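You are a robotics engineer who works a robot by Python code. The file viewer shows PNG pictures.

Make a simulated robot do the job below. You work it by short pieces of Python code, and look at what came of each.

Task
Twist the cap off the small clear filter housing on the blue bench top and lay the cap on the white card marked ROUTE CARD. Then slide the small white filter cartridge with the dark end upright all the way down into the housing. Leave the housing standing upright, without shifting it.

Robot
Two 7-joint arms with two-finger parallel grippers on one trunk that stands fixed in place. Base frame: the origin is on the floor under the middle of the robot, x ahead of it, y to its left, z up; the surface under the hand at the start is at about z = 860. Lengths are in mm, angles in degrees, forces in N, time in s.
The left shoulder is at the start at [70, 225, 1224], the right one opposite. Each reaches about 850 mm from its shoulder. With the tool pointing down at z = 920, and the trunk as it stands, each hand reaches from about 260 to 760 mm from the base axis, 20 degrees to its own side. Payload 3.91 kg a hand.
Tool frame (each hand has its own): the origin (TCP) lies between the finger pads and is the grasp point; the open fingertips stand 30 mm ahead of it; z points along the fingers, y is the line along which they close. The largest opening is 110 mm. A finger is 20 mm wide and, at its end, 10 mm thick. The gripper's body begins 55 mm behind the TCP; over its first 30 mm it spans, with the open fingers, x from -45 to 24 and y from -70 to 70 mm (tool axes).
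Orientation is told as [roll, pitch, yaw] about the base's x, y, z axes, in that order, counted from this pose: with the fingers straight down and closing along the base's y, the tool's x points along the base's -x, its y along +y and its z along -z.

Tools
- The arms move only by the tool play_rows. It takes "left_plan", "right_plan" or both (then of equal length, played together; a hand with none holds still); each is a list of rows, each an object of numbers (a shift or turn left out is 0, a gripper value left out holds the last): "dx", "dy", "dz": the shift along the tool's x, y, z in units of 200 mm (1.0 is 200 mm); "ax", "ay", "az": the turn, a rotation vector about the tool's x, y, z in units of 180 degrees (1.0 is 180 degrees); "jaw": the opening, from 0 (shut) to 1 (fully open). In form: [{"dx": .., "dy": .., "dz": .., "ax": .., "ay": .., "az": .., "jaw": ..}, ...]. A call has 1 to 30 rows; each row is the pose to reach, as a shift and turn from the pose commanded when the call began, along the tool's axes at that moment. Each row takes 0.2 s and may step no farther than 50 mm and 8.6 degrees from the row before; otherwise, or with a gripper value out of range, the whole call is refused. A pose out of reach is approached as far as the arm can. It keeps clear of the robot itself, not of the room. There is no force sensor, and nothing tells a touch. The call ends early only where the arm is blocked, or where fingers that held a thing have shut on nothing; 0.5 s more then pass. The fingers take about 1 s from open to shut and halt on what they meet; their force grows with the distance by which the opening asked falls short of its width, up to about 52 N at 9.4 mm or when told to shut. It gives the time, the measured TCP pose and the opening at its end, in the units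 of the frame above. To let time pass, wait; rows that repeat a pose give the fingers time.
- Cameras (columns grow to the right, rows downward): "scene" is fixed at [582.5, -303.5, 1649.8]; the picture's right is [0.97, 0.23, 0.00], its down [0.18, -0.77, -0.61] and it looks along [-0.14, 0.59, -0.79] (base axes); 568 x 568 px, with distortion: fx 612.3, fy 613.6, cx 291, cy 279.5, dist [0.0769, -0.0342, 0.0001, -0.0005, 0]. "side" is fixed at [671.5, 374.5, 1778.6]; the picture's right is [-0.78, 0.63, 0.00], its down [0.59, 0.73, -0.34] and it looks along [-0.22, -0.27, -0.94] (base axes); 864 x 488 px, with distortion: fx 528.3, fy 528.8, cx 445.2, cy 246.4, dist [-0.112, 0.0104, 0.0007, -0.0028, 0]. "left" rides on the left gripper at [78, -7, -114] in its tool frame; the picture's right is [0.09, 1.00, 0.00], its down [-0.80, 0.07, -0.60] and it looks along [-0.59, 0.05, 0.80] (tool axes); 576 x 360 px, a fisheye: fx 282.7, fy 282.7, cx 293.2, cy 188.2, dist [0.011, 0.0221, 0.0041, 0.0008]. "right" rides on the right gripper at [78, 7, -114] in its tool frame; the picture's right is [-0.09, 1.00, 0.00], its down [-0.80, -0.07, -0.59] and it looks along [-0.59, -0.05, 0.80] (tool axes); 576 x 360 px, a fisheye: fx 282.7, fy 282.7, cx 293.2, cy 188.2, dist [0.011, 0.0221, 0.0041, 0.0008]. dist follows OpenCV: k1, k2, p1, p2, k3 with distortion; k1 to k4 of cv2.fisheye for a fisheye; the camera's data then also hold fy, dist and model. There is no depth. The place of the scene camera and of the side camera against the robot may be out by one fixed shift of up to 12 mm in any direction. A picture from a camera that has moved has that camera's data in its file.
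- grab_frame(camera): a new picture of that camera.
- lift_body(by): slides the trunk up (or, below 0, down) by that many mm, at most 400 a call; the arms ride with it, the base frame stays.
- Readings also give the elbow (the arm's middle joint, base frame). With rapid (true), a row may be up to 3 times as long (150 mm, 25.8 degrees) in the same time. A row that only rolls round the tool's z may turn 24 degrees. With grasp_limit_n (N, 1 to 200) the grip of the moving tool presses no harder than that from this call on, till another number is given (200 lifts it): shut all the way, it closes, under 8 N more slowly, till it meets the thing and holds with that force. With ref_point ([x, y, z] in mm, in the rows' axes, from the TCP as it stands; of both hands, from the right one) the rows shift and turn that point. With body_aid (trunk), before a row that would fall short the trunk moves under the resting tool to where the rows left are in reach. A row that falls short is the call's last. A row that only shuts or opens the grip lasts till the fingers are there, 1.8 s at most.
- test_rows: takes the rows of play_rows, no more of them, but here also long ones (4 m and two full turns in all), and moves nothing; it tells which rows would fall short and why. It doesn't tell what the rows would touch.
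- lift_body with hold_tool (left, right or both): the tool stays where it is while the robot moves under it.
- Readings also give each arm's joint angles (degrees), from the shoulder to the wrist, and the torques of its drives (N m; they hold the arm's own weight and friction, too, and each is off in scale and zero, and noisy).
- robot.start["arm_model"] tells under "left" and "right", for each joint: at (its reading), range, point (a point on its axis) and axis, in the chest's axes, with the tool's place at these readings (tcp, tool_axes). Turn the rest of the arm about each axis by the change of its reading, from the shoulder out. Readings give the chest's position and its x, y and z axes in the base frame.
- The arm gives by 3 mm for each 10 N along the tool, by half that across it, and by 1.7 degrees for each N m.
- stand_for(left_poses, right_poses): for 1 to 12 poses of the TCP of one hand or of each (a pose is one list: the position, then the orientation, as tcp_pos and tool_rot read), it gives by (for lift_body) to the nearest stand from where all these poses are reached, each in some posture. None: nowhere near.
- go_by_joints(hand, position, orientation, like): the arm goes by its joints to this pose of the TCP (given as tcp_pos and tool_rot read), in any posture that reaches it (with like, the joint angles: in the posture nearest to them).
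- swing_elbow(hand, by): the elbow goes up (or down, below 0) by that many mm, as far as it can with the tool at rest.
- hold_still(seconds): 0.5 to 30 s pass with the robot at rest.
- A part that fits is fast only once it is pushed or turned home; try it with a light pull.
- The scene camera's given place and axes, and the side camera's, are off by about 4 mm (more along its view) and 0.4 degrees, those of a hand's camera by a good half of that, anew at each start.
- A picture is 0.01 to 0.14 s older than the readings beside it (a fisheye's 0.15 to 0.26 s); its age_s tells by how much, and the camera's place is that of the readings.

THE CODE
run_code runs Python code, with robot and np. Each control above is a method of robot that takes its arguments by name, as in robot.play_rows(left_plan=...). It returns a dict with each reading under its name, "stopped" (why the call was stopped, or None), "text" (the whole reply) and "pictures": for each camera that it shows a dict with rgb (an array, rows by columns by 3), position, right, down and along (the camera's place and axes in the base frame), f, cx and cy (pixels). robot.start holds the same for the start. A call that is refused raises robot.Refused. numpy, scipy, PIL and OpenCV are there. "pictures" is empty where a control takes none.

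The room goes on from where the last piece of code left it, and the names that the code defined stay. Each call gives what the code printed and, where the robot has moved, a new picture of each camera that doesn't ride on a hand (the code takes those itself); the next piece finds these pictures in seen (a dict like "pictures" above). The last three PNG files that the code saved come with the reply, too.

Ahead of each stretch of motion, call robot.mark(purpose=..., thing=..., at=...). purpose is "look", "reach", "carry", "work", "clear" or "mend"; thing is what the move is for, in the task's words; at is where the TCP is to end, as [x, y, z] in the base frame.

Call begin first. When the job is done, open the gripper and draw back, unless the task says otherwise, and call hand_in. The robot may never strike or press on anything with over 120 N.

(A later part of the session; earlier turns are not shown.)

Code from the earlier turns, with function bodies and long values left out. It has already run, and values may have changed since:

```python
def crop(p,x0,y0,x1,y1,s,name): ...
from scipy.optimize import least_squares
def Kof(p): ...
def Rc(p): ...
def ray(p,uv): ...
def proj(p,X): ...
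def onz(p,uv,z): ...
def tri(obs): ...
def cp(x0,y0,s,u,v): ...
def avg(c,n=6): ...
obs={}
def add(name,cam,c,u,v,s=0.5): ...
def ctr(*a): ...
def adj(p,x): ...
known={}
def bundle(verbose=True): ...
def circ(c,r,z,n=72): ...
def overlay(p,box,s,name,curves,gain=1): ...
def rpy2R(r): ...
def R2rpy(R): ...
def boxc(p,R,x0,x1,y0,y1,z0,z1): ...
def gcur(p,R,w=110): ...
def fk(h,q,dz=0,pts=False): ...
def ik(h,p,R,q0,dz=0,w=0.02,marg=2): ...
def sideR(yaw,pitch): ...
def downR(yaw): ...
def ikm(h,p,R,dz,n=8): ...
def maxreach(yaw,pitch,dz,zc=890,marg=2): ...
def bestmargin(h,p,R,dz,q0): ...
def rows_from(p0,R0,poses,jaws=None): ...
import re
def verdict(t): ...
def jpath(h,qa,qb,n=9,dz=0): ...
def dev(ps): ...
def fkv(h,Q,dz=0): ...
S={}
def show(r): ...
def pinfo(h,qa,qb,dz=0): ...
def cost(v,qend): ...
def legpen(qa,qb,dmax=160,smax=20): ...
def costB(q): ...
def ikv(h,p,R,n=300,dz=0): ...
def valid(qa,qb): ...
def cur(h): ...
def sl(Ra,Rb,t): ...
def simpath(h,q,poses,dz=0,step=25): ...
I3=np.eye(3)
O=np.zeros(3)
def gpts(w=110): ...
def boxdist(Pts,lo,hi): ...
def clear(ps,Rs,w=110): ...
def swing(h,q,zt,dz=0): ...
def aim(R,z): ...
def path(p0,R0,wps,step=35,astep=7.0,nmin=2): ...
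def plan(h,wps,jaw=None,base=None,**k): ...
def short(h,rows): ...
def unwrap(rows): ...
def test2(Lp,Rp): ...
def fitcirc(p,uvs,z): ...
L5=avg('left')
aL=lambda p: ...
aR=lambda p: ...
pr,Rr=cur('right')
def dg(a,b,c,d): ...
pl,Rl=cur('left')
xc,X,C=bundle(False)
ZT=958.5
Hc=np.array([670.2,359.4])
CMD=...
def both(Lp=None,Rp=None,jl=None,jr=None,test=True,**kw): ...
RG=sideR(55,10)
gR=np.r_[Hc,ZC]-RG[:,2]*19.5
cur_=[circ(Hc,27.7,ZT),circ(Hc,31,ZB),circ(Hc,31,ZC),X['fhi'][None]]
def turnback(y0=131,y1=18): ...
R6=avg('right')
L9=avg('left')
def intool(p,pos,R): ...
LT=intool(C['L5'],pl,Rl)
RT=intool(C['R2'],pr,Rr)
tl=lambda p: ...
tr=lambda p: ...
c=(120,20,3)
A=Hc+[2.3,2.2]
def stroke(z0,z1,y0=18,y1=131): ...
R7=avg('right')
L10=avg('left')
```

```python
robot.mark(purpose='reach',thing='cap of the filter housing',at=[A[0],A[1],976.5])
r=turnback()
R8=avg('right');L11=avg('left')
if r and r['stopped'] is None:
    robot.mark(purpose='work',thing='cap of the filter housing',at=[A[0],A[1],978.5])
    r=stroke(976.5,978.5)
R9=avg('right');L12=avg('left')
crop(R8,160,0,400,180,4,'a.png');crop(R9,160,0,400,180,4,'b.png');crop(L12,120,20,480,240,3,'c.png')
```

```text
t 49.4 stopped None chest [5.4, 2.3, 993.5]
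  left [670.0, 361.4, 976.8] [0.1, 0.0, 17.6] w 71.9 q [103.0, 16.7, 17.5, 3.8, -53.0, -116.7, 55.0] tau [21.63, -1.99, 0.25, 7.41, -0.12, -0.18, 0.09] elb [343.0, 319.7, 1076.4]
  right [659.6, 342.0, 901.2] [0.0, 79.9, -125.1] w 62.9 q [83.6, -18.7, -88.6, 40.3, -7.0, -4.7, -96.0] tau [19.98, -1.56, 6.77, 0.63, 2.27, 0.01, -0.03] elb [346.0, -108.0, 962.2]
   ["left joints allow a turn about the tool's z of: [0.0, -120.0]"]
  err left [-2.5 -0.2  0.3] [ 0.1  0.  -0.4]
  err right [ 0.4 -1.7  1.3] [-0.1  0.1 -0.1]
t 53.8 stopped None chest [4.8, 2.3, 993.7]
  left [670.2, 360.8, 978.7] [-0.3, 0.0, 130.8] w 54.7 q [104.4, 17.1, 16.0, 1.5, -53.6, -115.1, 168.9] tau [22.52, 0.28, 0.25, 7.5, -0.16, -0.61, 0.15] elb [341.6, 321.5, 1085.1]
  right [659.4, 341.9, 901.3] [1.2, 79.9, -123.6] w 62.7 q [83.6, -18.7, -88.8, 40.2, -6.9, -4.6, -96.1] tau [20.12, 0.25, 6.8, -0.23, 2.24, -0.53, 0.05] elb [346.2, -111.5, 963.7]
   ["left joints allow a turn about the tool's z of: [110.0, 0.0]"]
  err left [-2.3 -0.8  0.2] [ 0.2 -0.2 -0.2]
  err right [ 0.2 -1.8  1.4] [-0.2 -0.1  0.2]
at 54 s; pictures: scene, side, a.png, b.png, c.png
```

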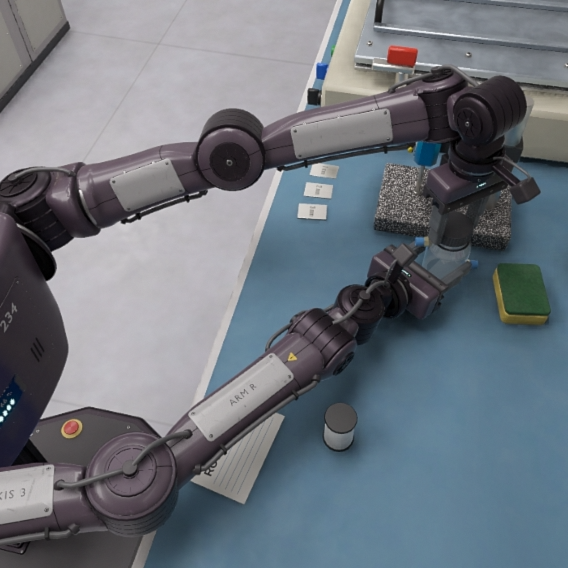

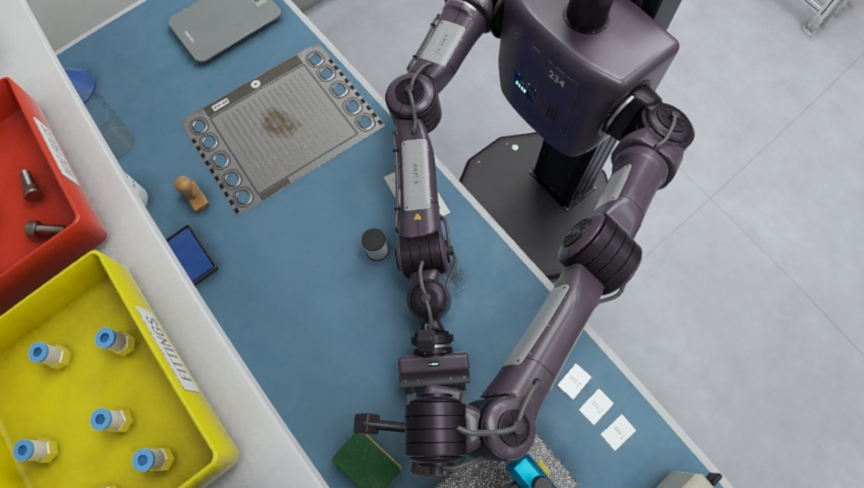

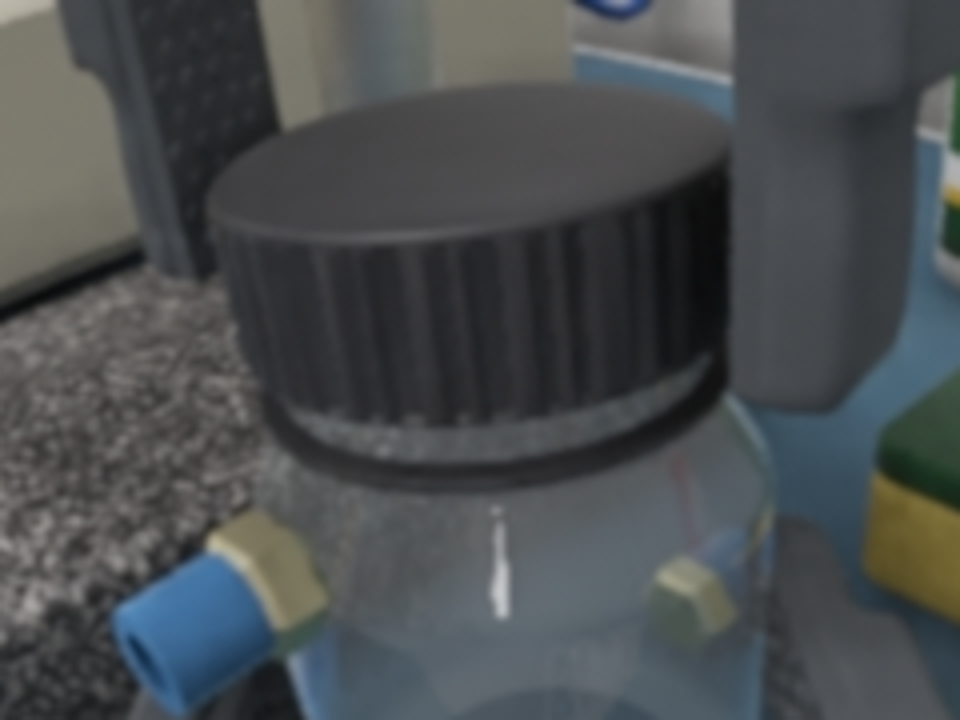

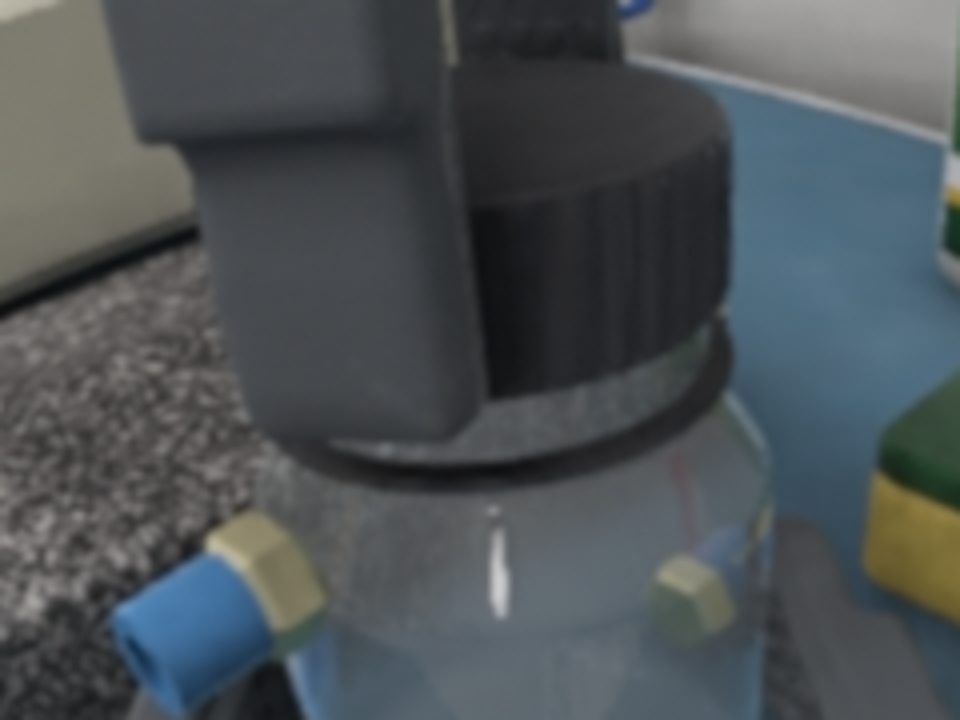

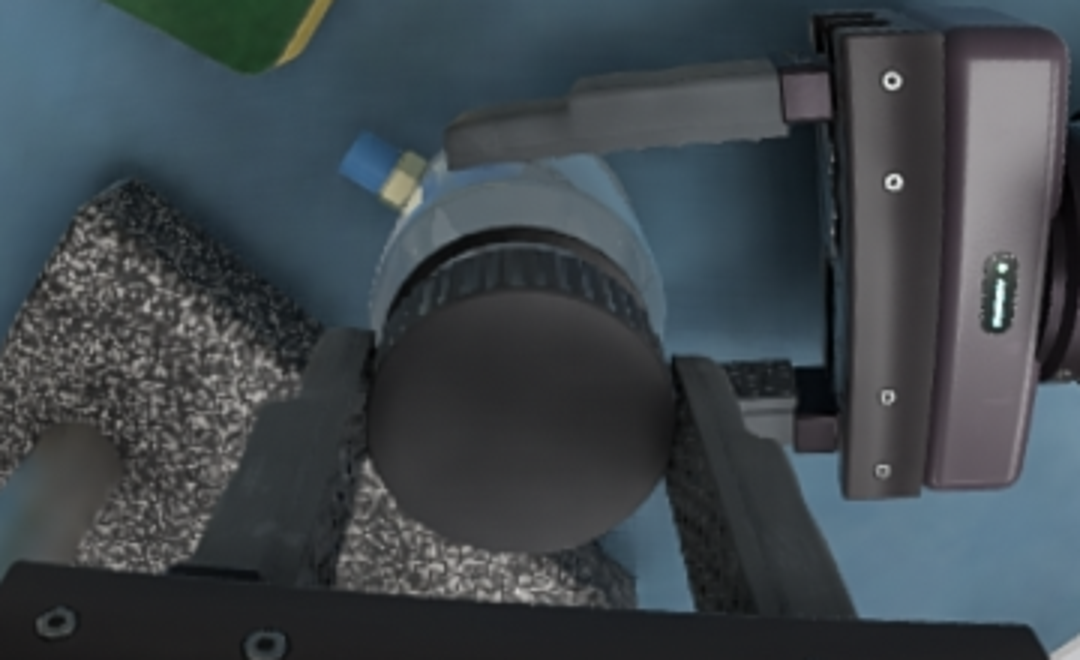

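```python
robot.mark(purpose='work',thing='cap of the filter housing',at=[A[0],A[1],983.5])
r=both([(np.r_[A,z],downR(131)) for z in (980.5,983.5)])
R10=avg('right');crop(R10,160,0,400,180,4,'a.png')
```

```text
t 54.7 stopped None chest [5.0, 2.3, 993.7]
  left [670.5, 360.8, 982.2] [-0.3, 0.0, 130.7] w 54.7 q [104.6, 16.9, 15.8, 2.1, -52.1, -115.5, 167.4] tau [22.54, -0.12, 0.44, 7.47, -0.19, -0.62, 0.09] elb [340.4, 315.3, 1084.9]
  right [659.4, 342.1, 901.3] [0.9, 79.9, -123.8] w 62.7 q [83.6, -18.6, -88.8, 40.3, -6.9, -4.6, -96.1] tau [20.54, -0.2, 6.04, -0.89, 2.04, -0.36, 0.01] elb [346.2, -111.5, 963.7]
   ["left joints allow a turn about the tool's z of: [110.0, -10.0]"]
  err left [-2.  -0.8 -1.3] [ 0.2 -0.2 -0.3]
  err right [ 0.2 -1.6  1.4] [-0.2 -0.1  0.3]
at 55 s; pictures: scene, side, a.png
```

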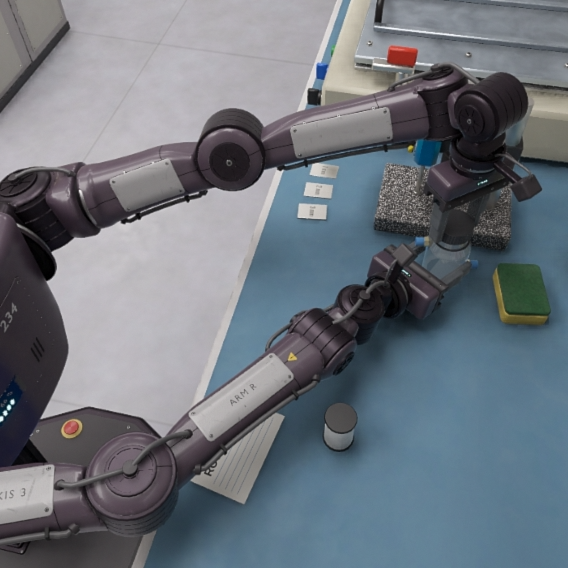

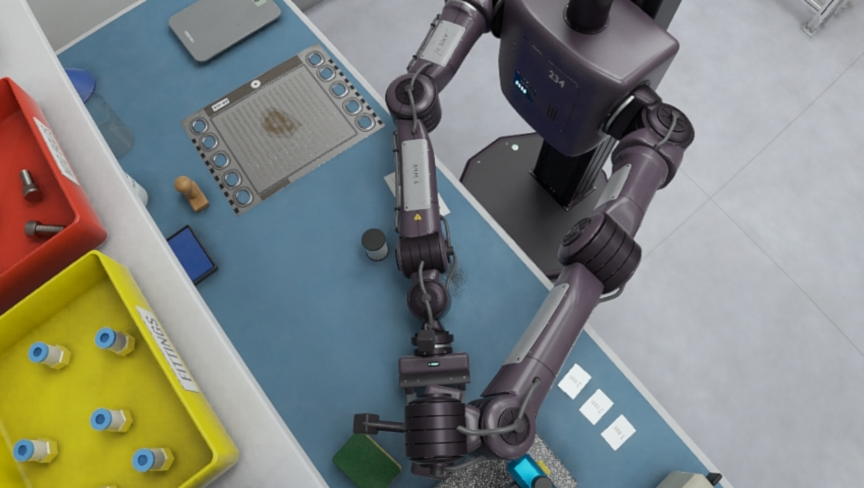

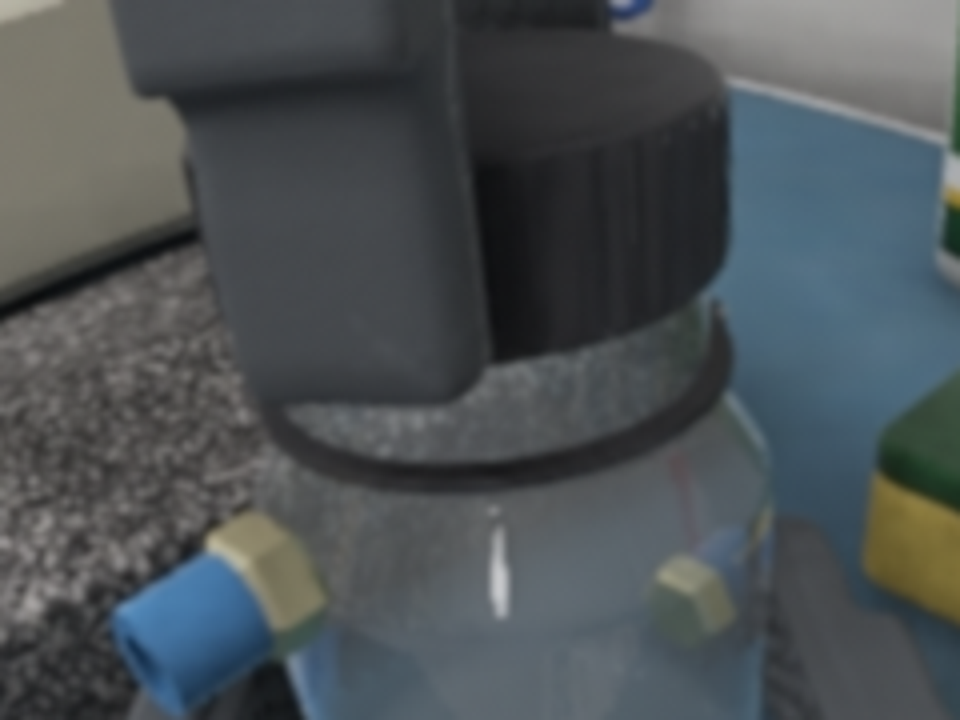

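```python
robot.mark(purpose='carry',thing='cap of the filter housing',at=[A[0],A[1],1005])
r=both([(np.r_[A,z],downR(y)) for z,y in ((987,131),(993,131),(1000,129),(1005,124))])
R11=avg('right');crop(R11,160,0,400,180,4,'a.png');L13=avg('left');crop(L13,120,20,480,240,3,'b.png')
```

```text
t 55.8 stopped None chest [4.9, 2.2, 993.6]
  left [670.8, 362.7, 1004.6] [0.2, 0.0, 123.5] w 54.7 q [106.1, 16.1, 13.7, 3.6, -43.4, -116.1, 152.2] tau [21.43, -2.26, 0.18, 7.54, -0.13, -0.17, 0.1] elb [341.1, 312.3, 1093.6]
  right [660.1, 342.3, 899.6] [-0.2, 79.7, -125.3] w 62.7 q [83.6, -18.7, -88.7, 40.2, -7.0, -4.7, -96.0] tau [20.62, -1.61, 6.23, 1.01, 2.12, 0.13, -0.08] elb [346.2, -111.5, 963.7]
   ["left joints allow a turn about the tool's z of: [100.0, -20.0]"]
  err left [-1.7  1.1 -0.4] [-0.1  0.2 -0.5]
  err right [ 0.9 -1.4 -0.3] [-0.2  0.2 -0.1]
at 56 s; pictures: scene, side, a.png, b.png
```

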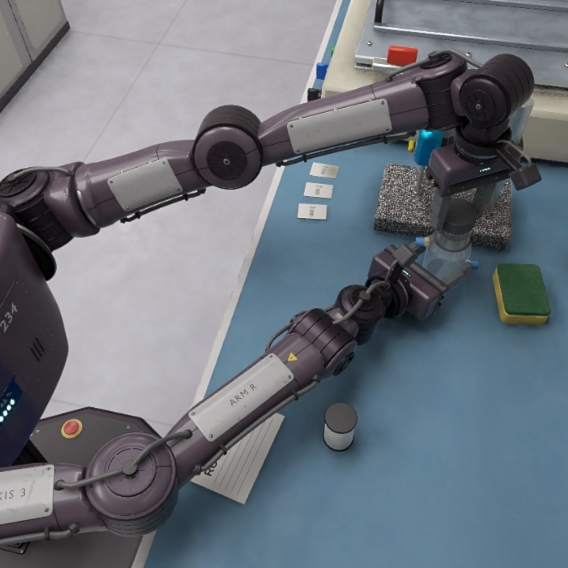

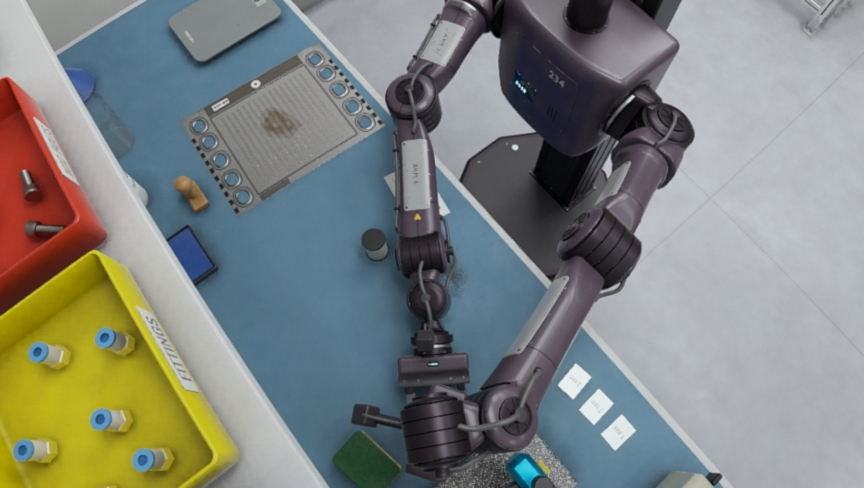

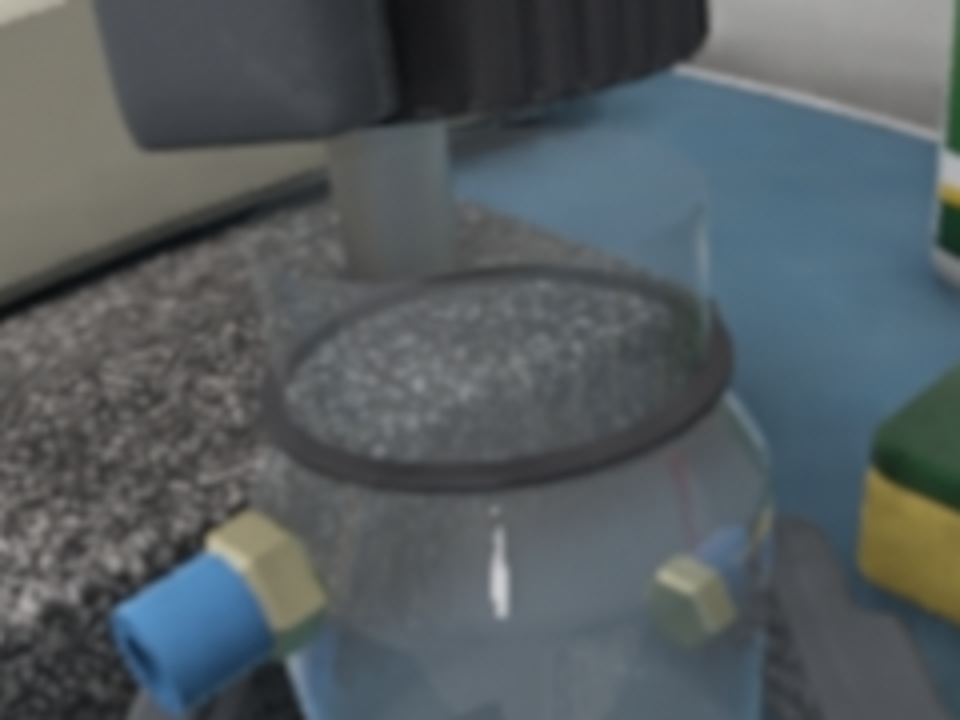

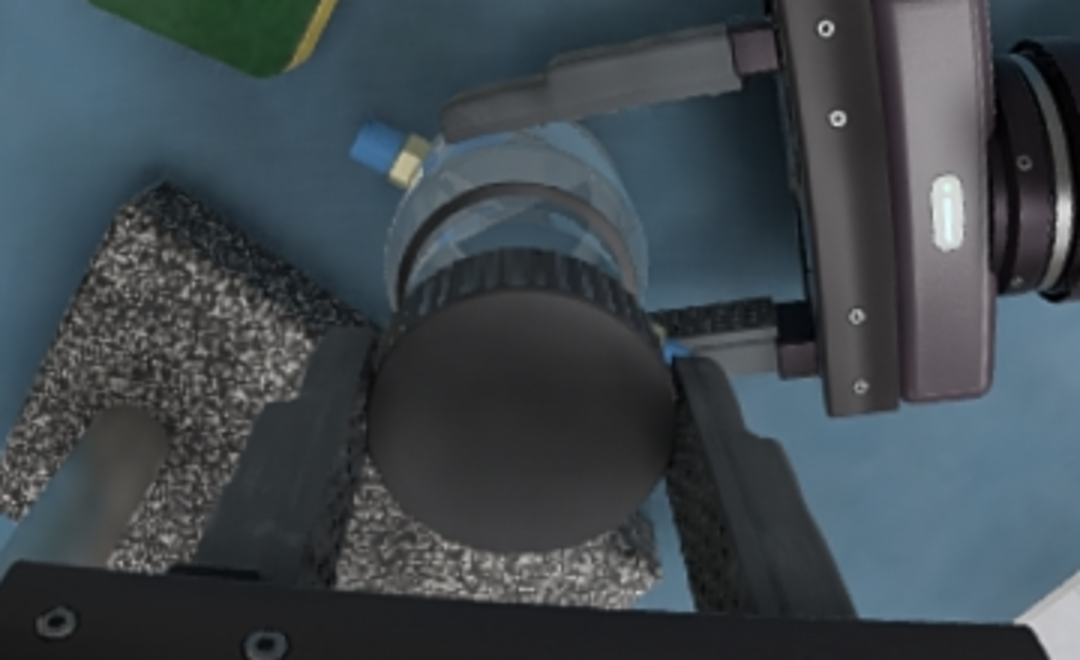

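```python
p=aR(R11);c=(160,0,4)
ringo=[(266,405),(300,466),(380,488),(470,492),(560,481),(650,449),(712,402),(734,355),(715,305),(640,275),(540,264),(430,280),(330,330)]
def fit3(views,x0,fix=None):
    def f(x):
        r=[]
        for p,uvs in views:
            cu=proj(p,circ(x[:2],x[3],x[2],720))
            r+=[np.linalg.norm(cu-uv,axis=1).min() for uv in uvs]
        if fix: r+=[(x[i]-v)*20 for i,v in fix.items()]
        return r
    s=least_squares(f,x0,diff_step=1e-4);return s.x,np.round(np.abs(s.fun).max(),2)
print(fitcirc(p,[cp(*c,*uv) for uv in ringo],937))
cN=fitcirc(p,[cp(*c,*uv) for uv in ringo],937)[0][:2]
def enh(p,lo=40,hi=150): return dict(p,rgb=np.clip((p['rgb'].astype(float)-lo)*255/(hi-lo),0,255).astype(np.uint8))
overlay(enh(p),(200,10,370,140),6,'a.png',[circ(cN,27,937),circ(cN,24,955.5)])
crop(enh(p),200,10,370,140,6,'b.png')
wps=[(gR-RG[:,2]*75+[0,0,5],sideR(55,12)),((555,180,985),sideR(48,22)),((535,-30,1010),sideR(25,28)),((530,-260,1010),sideR(0,30))]
Rp=[CMD['right']]+path(*CMD['right'],wps,step=36)
print(len(Rp),test2([CMD['left'],(np.r_[A,1005],downR(40))],Rp))
for (pp,R),o in zip(Rp,simpath('right',np.array(S['right_joint angles']),Rp,-230)):
    Pts=gpts(100)@R.T+pp;J=fk('right',o[0],-230,True)[2];print(pp,round(boxdist(Pts,[538,20,858],[580,62,917])),o[0],J[3][0])
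```

```text
(array([670. , 355.6,  26.7]), np.float64(1.939682302567821))
21 every row is in reach
[659.2 343.7 899.9] 174 [ 83.3 -20.5 -88.8  36.6  -6.8  -3.  -96.1] [ 342.2 -100.8  962.2]
[649.  329.7 902.8] 157 [ 83.6 -14.7 -88.5  46.5  -7.7  -7.1 -95.5] [ 353.3 -128.9  962.2]
[629.5 302.1 910.9] 125 [ 84.3  -6.1 -87.7  60.9 -10.  -12.8 -94.1] [ 364.9 -173.1  964.8]
[611.5 275.3 921.6] 94 [ 85.3   0.7 -86.3  71.8 -13.6 -17.4 -91.9] [ 369.4 -208.1  970.6]
[592.8 250.  939. ] 74 [ 87.4   5.7 -83.7  80.7 -20.6 -22.4 -87.4] [ 370.4 -234.6  982. ]
[574.9 225.2 959.6] 69 [ 89.7   9.6 -80.3  87.8 -29.1 -26.  -81.7] [ 369.2 -255.5  995.2]
[560.8 199.3 977.5] 75 [ 91.9  12.9 -77.   93.  -37.8 -27.7 -75.6] [ 366.5 -272.8 1008. ]
[553.3 170.8 987.1] 73 [ 93.4  16.3 -74.7  97.3 -44.7 -28.6 -70.2] [ 362.6 -290.3 1016.5]
[548.4 139.3 993.5] 69 [ 94.4  20.  -72.9 101.9 -50.4 -30.6 -64.5] [ 357.3 -309.1 1021.7]
[544.2 105.7 999.1] 65 [ 95.5  23.8 -71.2 106.1 -56.1 -31.6 -58.9] [ 350.3 -328.4 1027.1]
[ 540.9   70.6 1003.8] 65 [ 96.6  27.8 -69.7 109.9 -61.6 -31.6 -53.5] [ 341.6 -348.  1032.1]
[ 538.2   34.9 1007.3] 70 [ 97.7  31.9 -68.3 113.3 -66.6 -31.  -48.9] [ 331.3 -367.5 1036.5]
[ 536.2   -0.7 1009.4] 70 [ 98.7  36.1 -67.2 116.2 -70.8 -30.  -45. ] [ 319.5 -386.3 1039.6]
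[ 534.8  -35.5 1010. ] 70 [ 99.4  40.2 -66.3 118.7 -74.4 -29.  -42. ] [ 306.6 -404.2 1041. ]
[ 533.6  -69.9 1010. ] 75 [ 99.7  44.6 -65.5 121.1 -76.8 -28.4 -39.8] [ 291.9 -422.4 1039.9]
[ 532.5 -104.3 1010. ] 93 [ 99.9  49.1 -64.8 123.  -78.8 -27.6 -38.2] [ 275.8 -439.5 1038.2]
[ 531.6 -138.8 1010. ] 118 [100.   53.6 -64.  124.5 -80.3 -26.9 -37.4] [ 258.4 -455.4 1035.7]
[ 530.9 -173.4 1010. ] 148 [100.   58.  -63.4 125.4 -81.5 -26.2 -37.2] [ 240.1 -469.7 1032.7]
[ 530.3 -208.  1010. ] 180 [ 99.9  62.4 -62.8 125.8 -82.3 -25.7 -37.6] [ 221.2 -482.3 1029.3]
[ 530.  -242.6 1010. ] 212 [ 99.7  66.5 -62.5 125.6 -82.7 -25.3 -38.6] [ 202.4 -492.9 1025.7]
[ 530. -260. 1010.] 229 [ 99.6  68.5 -62.3 125.3 -82.8 -25.2 -39.2] [ 193.2 -497.4 1023.9]
at 56 s; pictures: scene, side, a.png, b.png
```

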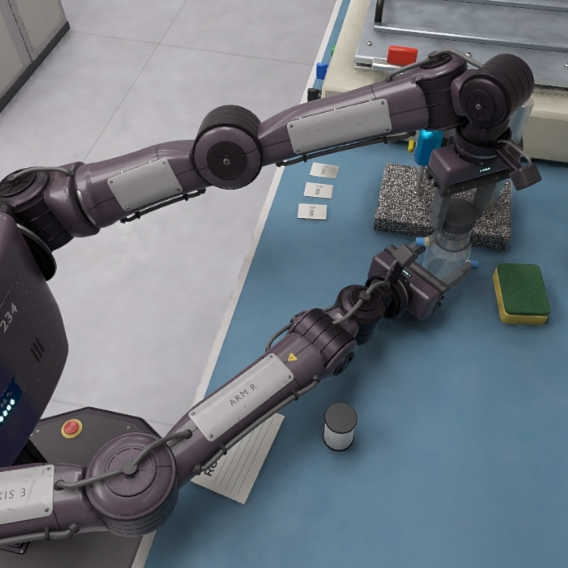

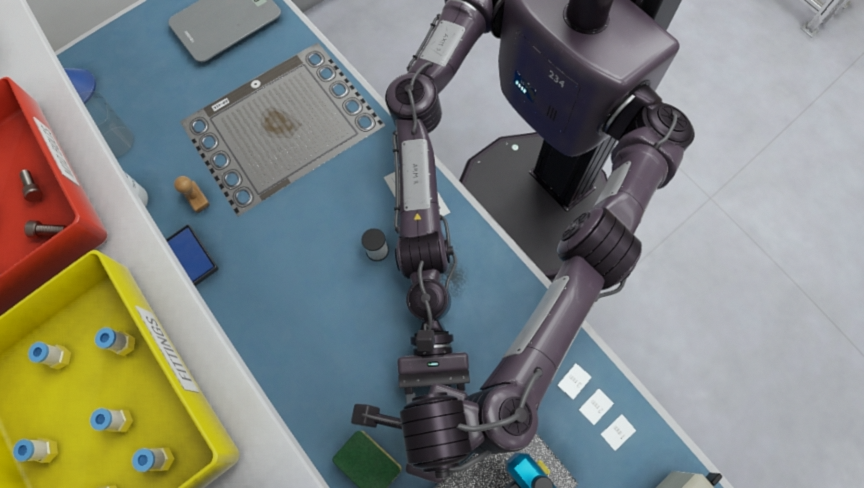

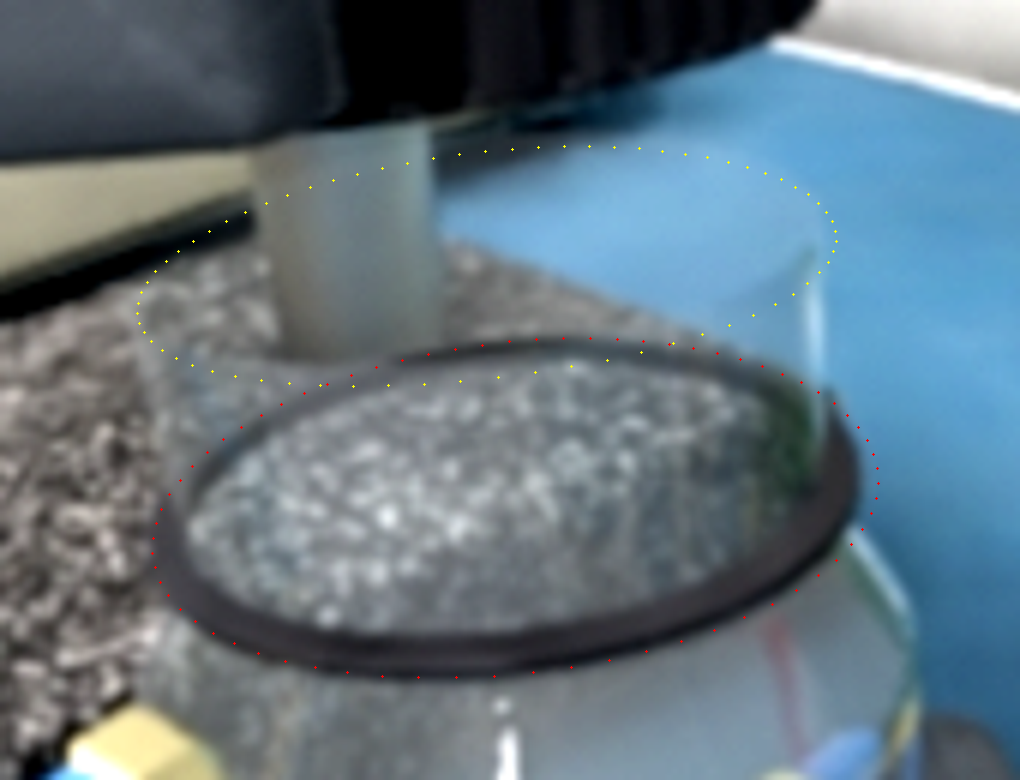

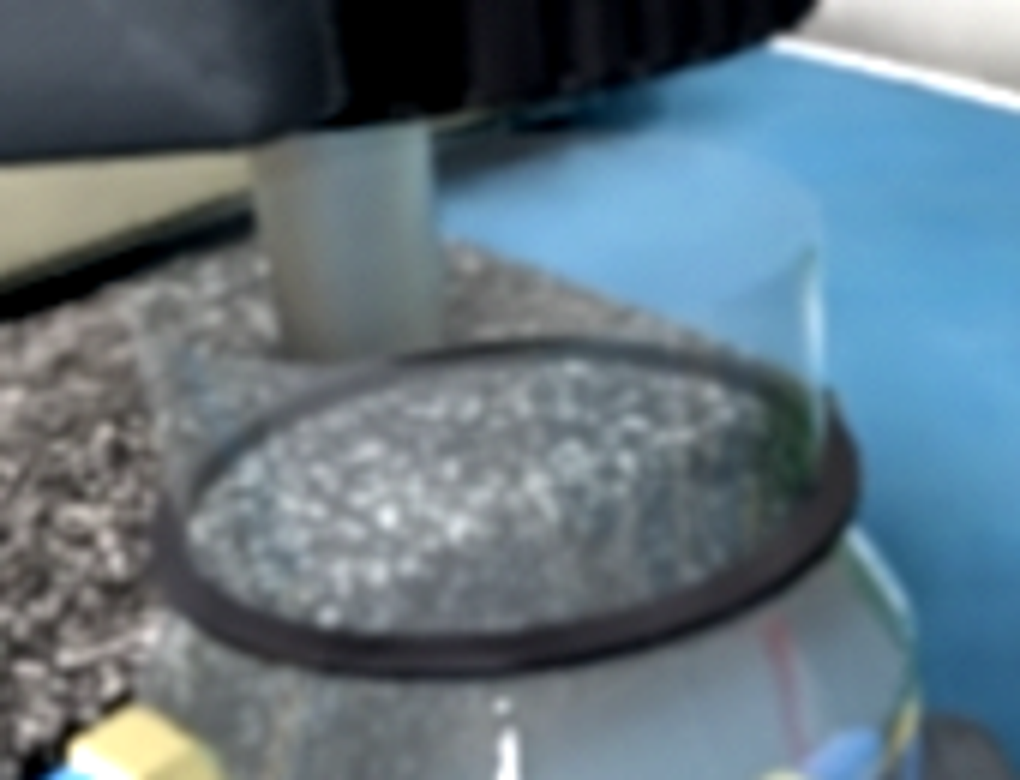

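```python
wps=[(gR-RG[:,2]*75+[0,0,5],sideR(55,12)),((555,180,985),sideR(48,22)),((535,-60,1005),sideR(25,28)),((500,-380,990),sideR(-15,32))]
Rp=[CMD['right']]+path(*CMD['right'],wps,step=38)
print(simpath('right',np.array(S['right_joint angles']),Rp,-230)[-1],max(np.linalg.norm(a[0]-b[0]) for a,b in zip(Rp,Rp[1:])))
Lp=[CMD['left']]*3+path(*CMD['left'],[(np.r_[A,1005],downR(35))])
robot.mark(purpose='clear',thing='filter housing',at=[500,-380,990])
r=both(Lp,Rp,jr=100)
SC1=avg('scene',10);crop(SC1,390,190,500,300,8,'a.png');L14=avg('left');crop(L14,120,20,480,240,3,'b.png')
```

```text
(array([ 99.9,  84.2, -64.4, 126.4, -83.8, -25.7, -39.7]), np.float64(0.0)) 39.41345564179387
t 62.3 stopped None chest [4.3, -1.1, 993.5]
  left [669.0, 360.9, 1006.0] [0.3, -0.3, 35.0] w 54.7 q [106.1, 16.2, 13.0, 3.4, -43.3, -115.4, 63.3] tau [21.42, -2.29, 0.22, 7.84, -0.12, -0.11, 0.11] elb [341.0, 313.5, 1091.3]
  right [500.0, -380.8, 989.8] [0.2, 57.9, 165.1] w 100.4 q [108.5, 84.9, -72.7, 127.4, -83.7, -25.0, -39.0] tau [9.33, -2.89, 7.32, -2.27, 1.01, -0.6, -0.15] elb [111.9, -520.7, 1013.4]
   ["left joints allow a turn about the tool's z of: [10.0, -110.0]", "right joints allow a turn about the tool's z of: [210.0, -130.0]"]
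  err left [-3.5 -0.7  1. ] [ 0.4 -0.1  0. ]
  err right [ 0.  -0.8 -0.2] [-0.1  0.1 -0.1]
at 62 s; pictures: scene, side, a.png, b.png
```

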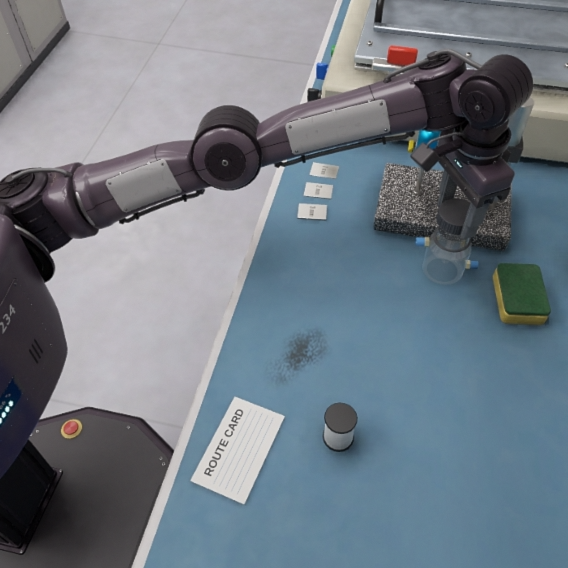

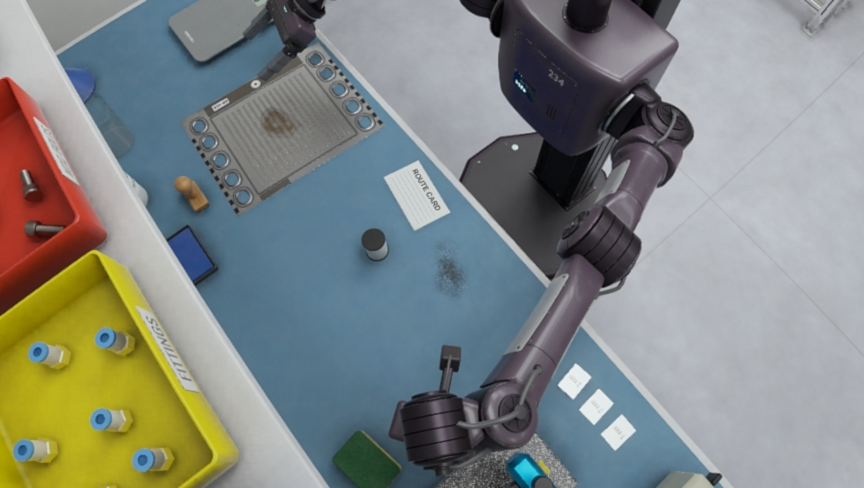

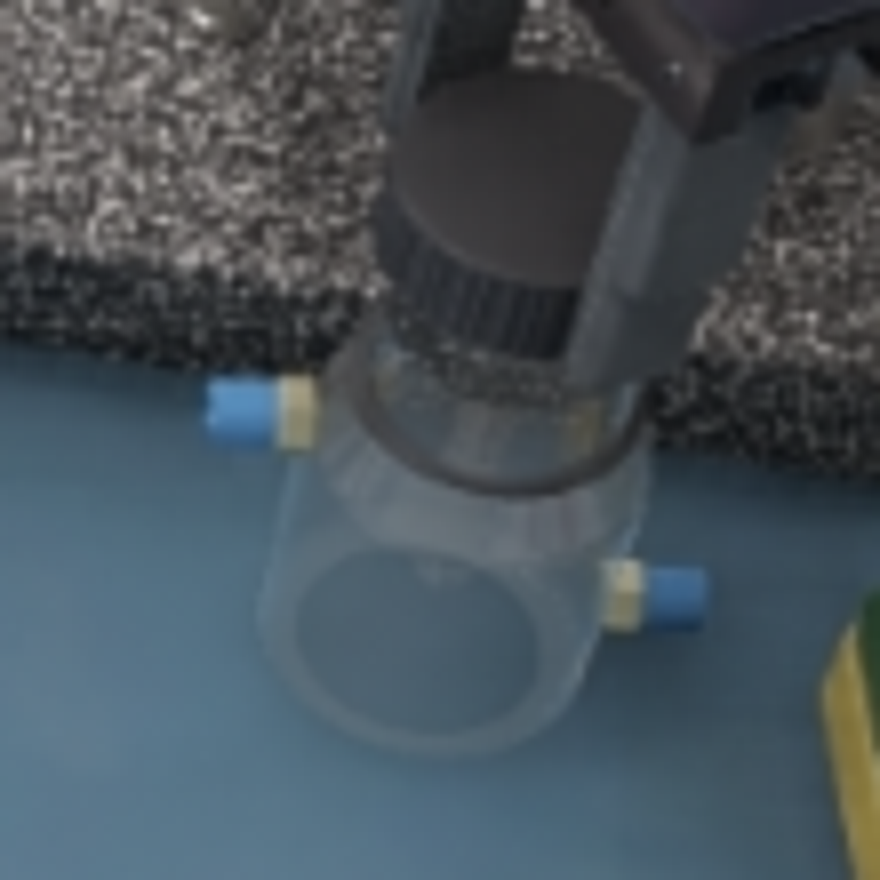

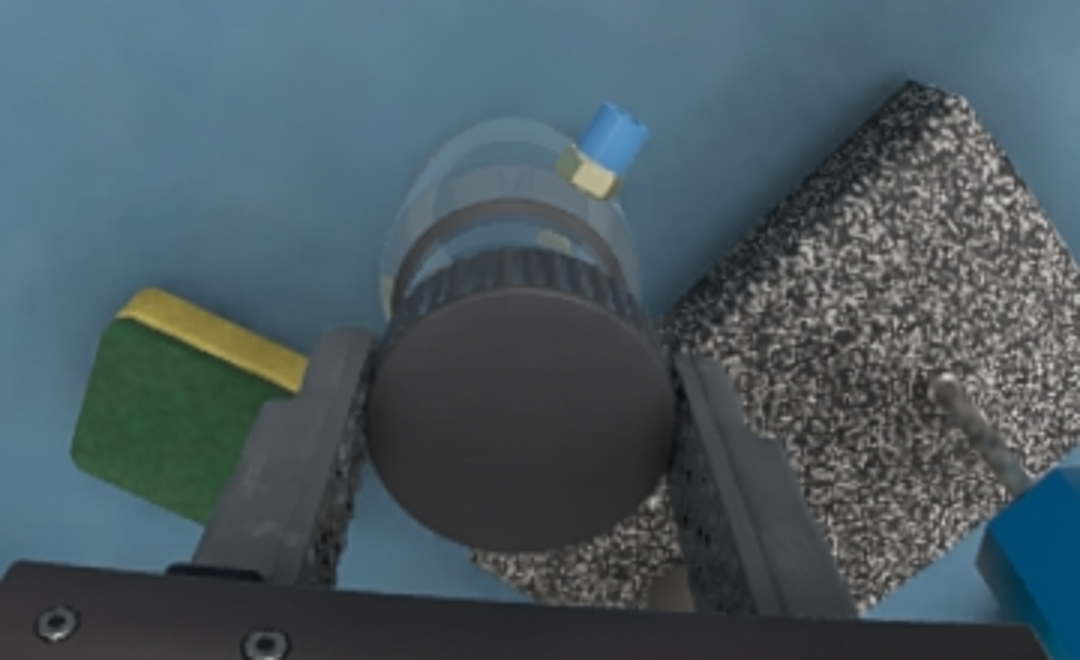

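```python
CARD=np.mean([X[n] for n in['cTL','cTR','cBR','cBL']],0);CT=X['cart'].copy();H2=Hc+[2.3,.6];print(CARD,CT)
def t1(ps): return re.sub(r'; with body_aid[^)]*| \(1 is at the shoulder\)','',robot.test_rows(left_plan=unwrap(rows_from(*cur('left'),ps)))['text'])
for up in [200,260,310,350,390]:
  for y1,y2 in [(0,15),(-20,0)]:
    ps=[(np.r_[A,1005],35),((560,170,1005),y2),(np.r_[CARD[:2],940],y1),(np.r_[CARD[:2],890],y1),(np.r_[CARD[:2],950],y1),(np.r_[CT[:2],975],y2),(np.r_[CT[:2],935],y2),(np.r_[CT[:2],1000],y2),(np.r_[H2,1050],y2),(np.r_[H2,986],y2),(np.r_[H2,1030],y2),((560,200,1050),y2)]
    ps=[(np.array(p,float)-[0,0,up],downR(y)) for p,y in ps]
    print(up,y1,y2,t1(ps))
    if y1==0 and up in(260,350):
        for q,e in simpath('left',np.array(S['left_joint angles']),ps,-230): print('    ',q,e,fk('left',q,up-230,True)[2][3][0])
```

```text
[434.3  -3.5 858.9] [559.1  40.7 916.1]
200 0 15 left hand would fall short: row 2, 3, 4, 5, 6, 7, 8, 9, 12 (row 2: joint 5, 6 at its end; short by 194.0 mm and 17.0 degrees; another posture of the arm reaches the last pose)
200 -20 0 left hand would fall short: row 2, 3, 4, 5, 6, 7, 8, 9, 12 (row 2: joint 5 at its end; short by 196.0 mm and 31.0 degrees; another posture of the arm reaches the last pose)
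260 0 15 left hand would fall short: row 2, 3, 4, 5, 6, 7, 8, 9, 12 (row 2: joint 5, 6 at its end; short by 181.0 mm and 16.0 degrees; another posture of the arm reaches the last pose)
     [ 76.4  18.3   6.7  14.  -65.2 -92.6  80.8] 0.0 [ 350.7  321.6 1206.3]
     [  79.2   -0.3   23.5    2.1  -83.9 -114.9   98.9] 78.5 [ 368.   232.  1215.3]
     [  69.9  -22.9    7.9    2.1  -83.9 -107.3  107.9] 116.7 [ 337.2  111.1 1176.8]
     [ 68.3 -22.9 -23.3   2.1 -83.9 -77.6 109.4] 104.7 [ 330.6  101.3 1169.7]
     [  70.3  -22.9   13.1    2.1  -83.9 -111.9  107.8] 118.9 [ 338.4  112.8 1178.4]
     [ 79.3 -13.2  -3.2   2.1 -83.9 -90.4 112.4] 52.5 [ 360.4  155.8 1219.3]
     [ 78.1 -13.2 -26.    2.1 -83.9 -67.6 113.8] 46.4 [ 357.4  148.2 1211.3]
     [  80.3  -13.7    9.8    2.1  -83.9 -103.3  112.5] 55.2 [ 361.4  157.7 1224.1]
     [ 87.   19.    1.3   2.9 -68.3 -90.3  64.2] 0.1 [ 353.9  323.6 1258.9]
     [ 78.8  18.9  -2.2   7.9 -64.5 -83.6  61.1] 0.0 [ 352.3  321.9 1217.9]
     [ 84.5  19.   -0.    4.5 -67.8 -88.   63.8] 0.0 [ 354.1  323.1 1246.3]
     [  82.8    3.1   24.3    2.1  -83.9 -114.9   95.4] 88.5 [ 368.9  250.  1234.5]
260 -20 0 left hand would fall short: row 2, 3, 4, 5, 6, 7, 8, 9, 12 (row 2: joint 5, 6 at its end; short by 181.0 mm and 28.0 degrees; another posture of the arm reaches the last pose)
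310 0 15 left hand would fall short: row 2, 3, 4, 5, 6, 7, 9, 10, 11, 12 (row 2: joint 5, 6 at its end; short by 149.0 mm and 13.0 degrees; another posture of the arm reaches the last pose)
310 -20 0 left hand would fall short: row 2, 3, 4, 5, 6, 7, 8, 9, 10, 11, 12 (row 2: joint 5, 6 at its end; short by 149.0 mm and 23.0 degrees; another posture of the arm reaches the last pose)
350 0 15 left hand would fall short: row 2, 3, 4, 5, 6, 12 (row 2: the arm would meet the robot's body; short by 18.0 mm and 2.0 degrees; another posture of the arm reaches the last pose)
     [ 68.4  17.9  -0.9  14.6 -50.4 -80.5  68.6] 0.0 [ 342.7  317.1 1257. ]
     [  29.7  -12.9   13.4   80.6  -46.  -114.9   52.5] 0.0 [ 232.   163.1 1098.2]
     [   8.5  -17.9  -12.9   89.5  -52.2 -109.5   66.5] 0.0 [ 131.2  128.6 1065.6]
     [ 10.2 -11.2 -17.7  82.7 -51.6 -99.4  70.8] 0.0 [ 140.4  161.  1058.5]
     [   8.3  -19.   -12.6   90.9  -51.3 -111.2   65.1] 0.0 [ 130.1  123.7 1067.1]
     [  30.9  -14.9   -4.4   69.5  -41.4 -105.8   66.8] 0.0 [ 235.7  146.8 1105.4]
     [ 30.5 -11.5  -8.2  64.6 -40.5 -98.6  68.1] 0.0 [ 236.   162.7 1101. ]
     [  31.5  -16.9   -2.7   72.2  -40.8 -110.    65.3] 0.0 [ 236.8  137.4 1109.5]
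     [ 59.9  12.9  13.6  36.3 -38.6 -98.8  35.3] 0.0 [ 331.8  296.8 1214.5]
     [ 58.7  14.5   7.   28.  -33.  -87.4  31.9] 0.0 [ 327.9  302.7 1210.2]
     [ 59.1  13.4  11.7  34.5 -36.8 -95.5  34.2] 0.0 [ 329.4  298.8 1210.9]
     [  27.8   -1.4   -2.6   89.2    0.  -114.9   17.9] 11.3 [ 227.4  217.1 1087.7]
350 -20 0 left hand would fall short: row 2, 3, 4, 5, 6, 7, 8, 9, 10, 11, 12 (row 2: the arm would meet the robot's body; short by 59.0 mm and 9.0 degrees; another posture of the arm reaches the last pose)
390 0 15 left hand would fall short: row 3, 6, 7 (row 3: the arm would meet the robot's body; short by 222.0 mm and 15.0 degrees; another posture of the arm reaches the last pose)
390 -20 0 left hand would fall short: row 2, 3, 4, 5, 6, 8, 9, 12 (row 2: the arm would meet the robot's body; short by 7.0 mm and 1.0 degrees; another posture of the arm reaches the last pose)
at 62 s; pictures: scene, side
```

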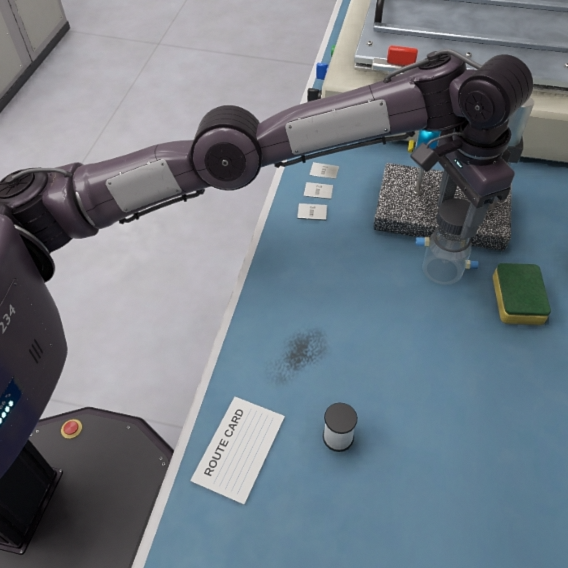

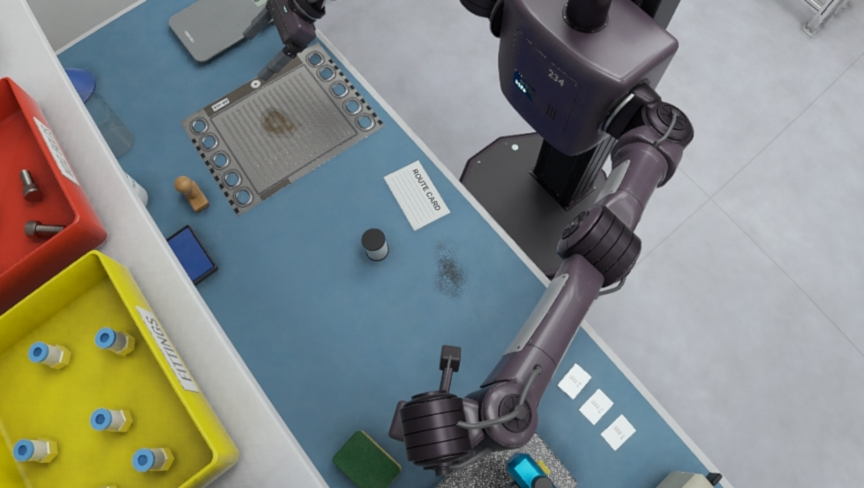

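```python
def brief(t): return re.sub(r'left hand would fall short: |; (another|no clear|the last)[^)]*','',t)
for up in [360,380,400,420]:
  for y1,y2,y3 in [(35,35,35),(60,60,60),(20,20,20),(-20,-10,15)]:
    ps=[(np.r_[A,1005],35),((590,230,975),(35+y1)/2),(np.r_[CARD[:2],925],y1),(np.r_[CARD[:2],890],y1),(np.r_[CARD[:2],935],y1),(np.r_[CT[:2],970],y2),(np.r_[CT[:2],935],y2),(np.r_[CT[:2],965],y2),(np.r_[H2,1045],y3),(np.r_[H2,986],y3),(np.r_[H2,1030],y3),((600,230,1030),y3)]
    ps=[(np.array(p,float)-[0,0,up],downR(y)) for p,y in ps]
    print(up,y1,y2,y3,brief(t1(ps)))
for dz in [150,170]:
  for nm,p in [('house',np.r_[H2,986]),('house hi',np.r_[H2,1045]),('cart',np.r_[CT[:2],950])]:
    F=ikv('left',p,downR(20),150,dz);F=F[F[:,4]<10];F=F[np.argsort(F[:,5])];print(dz,nm);print(F[::max(1,len(F)//7)])
```

```text
360 35 35 35 row 3 (row 3: the arm would meet the robot's body; short by 211.0 mm and 0.0 degrees)
360 60 60 60 row 3 (row 3: the arm would meet the robot's body; short by 211.0 mm and 9.0 degrees)
360 20 20 20 row 3 (row 3: the arm would meet the robot's body; short by 217.0 mm and 6.0 degrees)
360 -20 -10 15 row 3, 4, 5, 6, 8, 9 (row 3: the arm would meet the robot's body; short by 223.0 mm and 21.0 degrees)
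380 35 35 35 row 3, 7 (row 3: the arm would meet the robot's body; short by 190.0 mm and 0.0 degrees)
380 60 60 60 row 3, 7 (row 3: the arm would meet the robot's body; short by 190.0 mm and 8.0 degrees)
380 20 20 20 row 3, 7 (row 3: the arm would meet the robot's body; short by 190.0 mm and 5.0 degrees)
380 -20 -10 15 row 3, 5, 6, 7, 8, 9, 10, 11, 12 (row 3: the arm would meet the robot's body; short by 190.0 mm and 19.0 degrees)
400 35 35 35 row 3, 6, 7, 8 (row 3: the arm would meet the robot's body; short by 159.0 mm and 0.0 degrees)
400 60 60 60 row 3, 6, 7, 8 (row 3: the arm would meet the robot's body; short by 153.0 mm and 6.0 degrees)
400 20 20 20 row 3, 6, 7, 8 (row 3: the arm would meet the robot's body; short by 159.0 mm and 4.0 degrees)
400 -20 -10 15 row 3, 6, 7, 8, 9 (row 3: the arm would meet the robot's body; short by 158.0 mm and 15.0 degrees)
420 35 35 35 row 5, 6, 7, 8, 9 (row 5: the arm would meet the robot's body; short by 4.0 mm and 0.0 degrees)
420 60 60 60 row 6, 7, 8, 9 (row 6: the arm would meet the robot's body; short by 122.0 mm and 0.0 degrees)
420 20 20 20 row 5, 6, 7, 8, 9 (row 5: the arm would meet the robot's body; short by 7.0 mm and 0.0 degrees)
420 -20 -10 15 row 5 (row 5: the arm would meet the robot's body; short by 9.0 mm and 0.0 degrees)
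150 house
[[ 55.4  10.4   7.1  29.8   0.3 -85.8   7.1]
 [ 55.6   9.8   7.1  29.5   5.3 -85.7   2.6]
 [ 55.8  11.8   6.9  28.8 -10.6 -85.3  16.9]
 [ 67.6  16.2  -3.8   8.3 -36.1 -73.4  41.3]
 [ 70.1  16.1  -5.8   4.  -35.8 -71.1  41.1]
 [ 71.   15.9  -6.5   2.3 -35.4 -70.3  40.7]
 [ 71.1  15.9  -6.5   2.2 -35.3 -70.3  40.7]
 [ 71.1  15.9  -6.5   2.2 -35.3 -70.2  40.6]]
150 house hi
[[ 54.4  10.6   8.1  40.7  -4.9 -95.8  11.5]
 [ 55.1  11.4   9.7  39.3 -16.5 -95.4  21.5]
 [ 61.6  15.3   8.3  27.5 -43.5 -90.2  46.1]
 [ 66.3  17.2   3.3  19.5 -50.7 -85.1  53.5]
 [ 66.5  17.3   3.1  19.2 -50.9 -84.9  53.7]
 [ 69.1  17.9  -0.3  15.  -53.  -81.7  56. ]
 [ 77.   17.9 -10.6   2.  -53.8 -72.2  57.3]
 [ 77.   17.9 -10.6   2.  -53.8 -72.2  57.3]
 [ 77.   17.9 -10.6   2.  -53.8 -72.2  57.3]]
150 cart
[[  27.4   -9.9  -18.3   67.3    0.3  -96.2   40.4]
 [  27.6   -9.9  -16.1   67.    -9.9  -96.2   48.7]
 [  38.4   -9.    -8.4   51.4  -69.4  -91.9  101.5]
 [  61.9    3.4  -63.7   42.7  -83.1  -35.9  140.4]
 [  65.5    4.2  -73.2   44.   -81.3  -27.1  144. ]
 [  79.6    3.7 -107.4   51.3  -69.5    2.9  159.7]
 [  96.2   -5.3 -144.9   62.5  -39.7   28.3 -172. ]
 [  97.    -6.1 -147.    63.   -37.4   29.3 -170. ]]
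170 house
[[ 57.3  10.7   6.7  23.2  -0.3 -81.1   7.6]
 [ 57.6  11.8   5.9  22.4  -8.1 -80.7  14.9]
 [ 61.3  14.1   2.2  15.8 -21.6 -77.   27.6]
 [ 66.2  14.8  -1.7   7.2 -25.6 -72.5  31.6]
 [ 66.8  14.8  -2.    6.3 -25.6 -72.   31.5]
 [ 67.9  14.8  -2.6   4.3 -25.2 -71.1  31.2]
 [ 68.   14.8  -2.7   4.2 -25.2 -71.   31.2]
 [ 68.   14.8  -2.7   4.2 -25.2 -71.   31.2]
 [ 68.   14.8  -2.7   4.1 -25.2 -71.   31.2]]
170 house hi
[[ 54.2  10.5   7.6  37.9  -2.7 -92.8   9.7]
 [ 54.6   9.6   6.3  37.5   8.5 -92.6   0. ]
 [ 57.4  13.5   8.7  31.9 -29.5 -90.3  33.4]
 [ 59.7  14.9   7.2  27.6 -37.  -88.1  40.5]
 [ 65.3  17.    1.5  18.2 -46.2 -82.2  49.8]
 [ 75.1  17.4 -10.    2.  -48.8 -71.2  52.9]
 [ 75.1  17.4 -10.    2.  -48.8 -71.2  52.9]]
170 cart
[[  27.3   -9.7  -17.7   64.2   -3.3  -93.1   43.4]
 [  33.2   -8.4  -11.5   56.4  -48.6  -90.8   82.8]
 [  52.9    0.1  -42.6   39.4  -80.2  -56.7  127.2]
 [  62.4    2.8  -69.3   40.3  -79.   -31.4  139.2]
 [  67.5    3.3  -83.2   42.3  -76.4  -18.8  145.3]
 [  79.3    1.7 -113.    49.2  -65.3    6.5  161.1]
 [  93.2   -6.4 -146.4   59.5  -38.4   28.2 -172. ]]
at 62 s; pictures: scene, side
```

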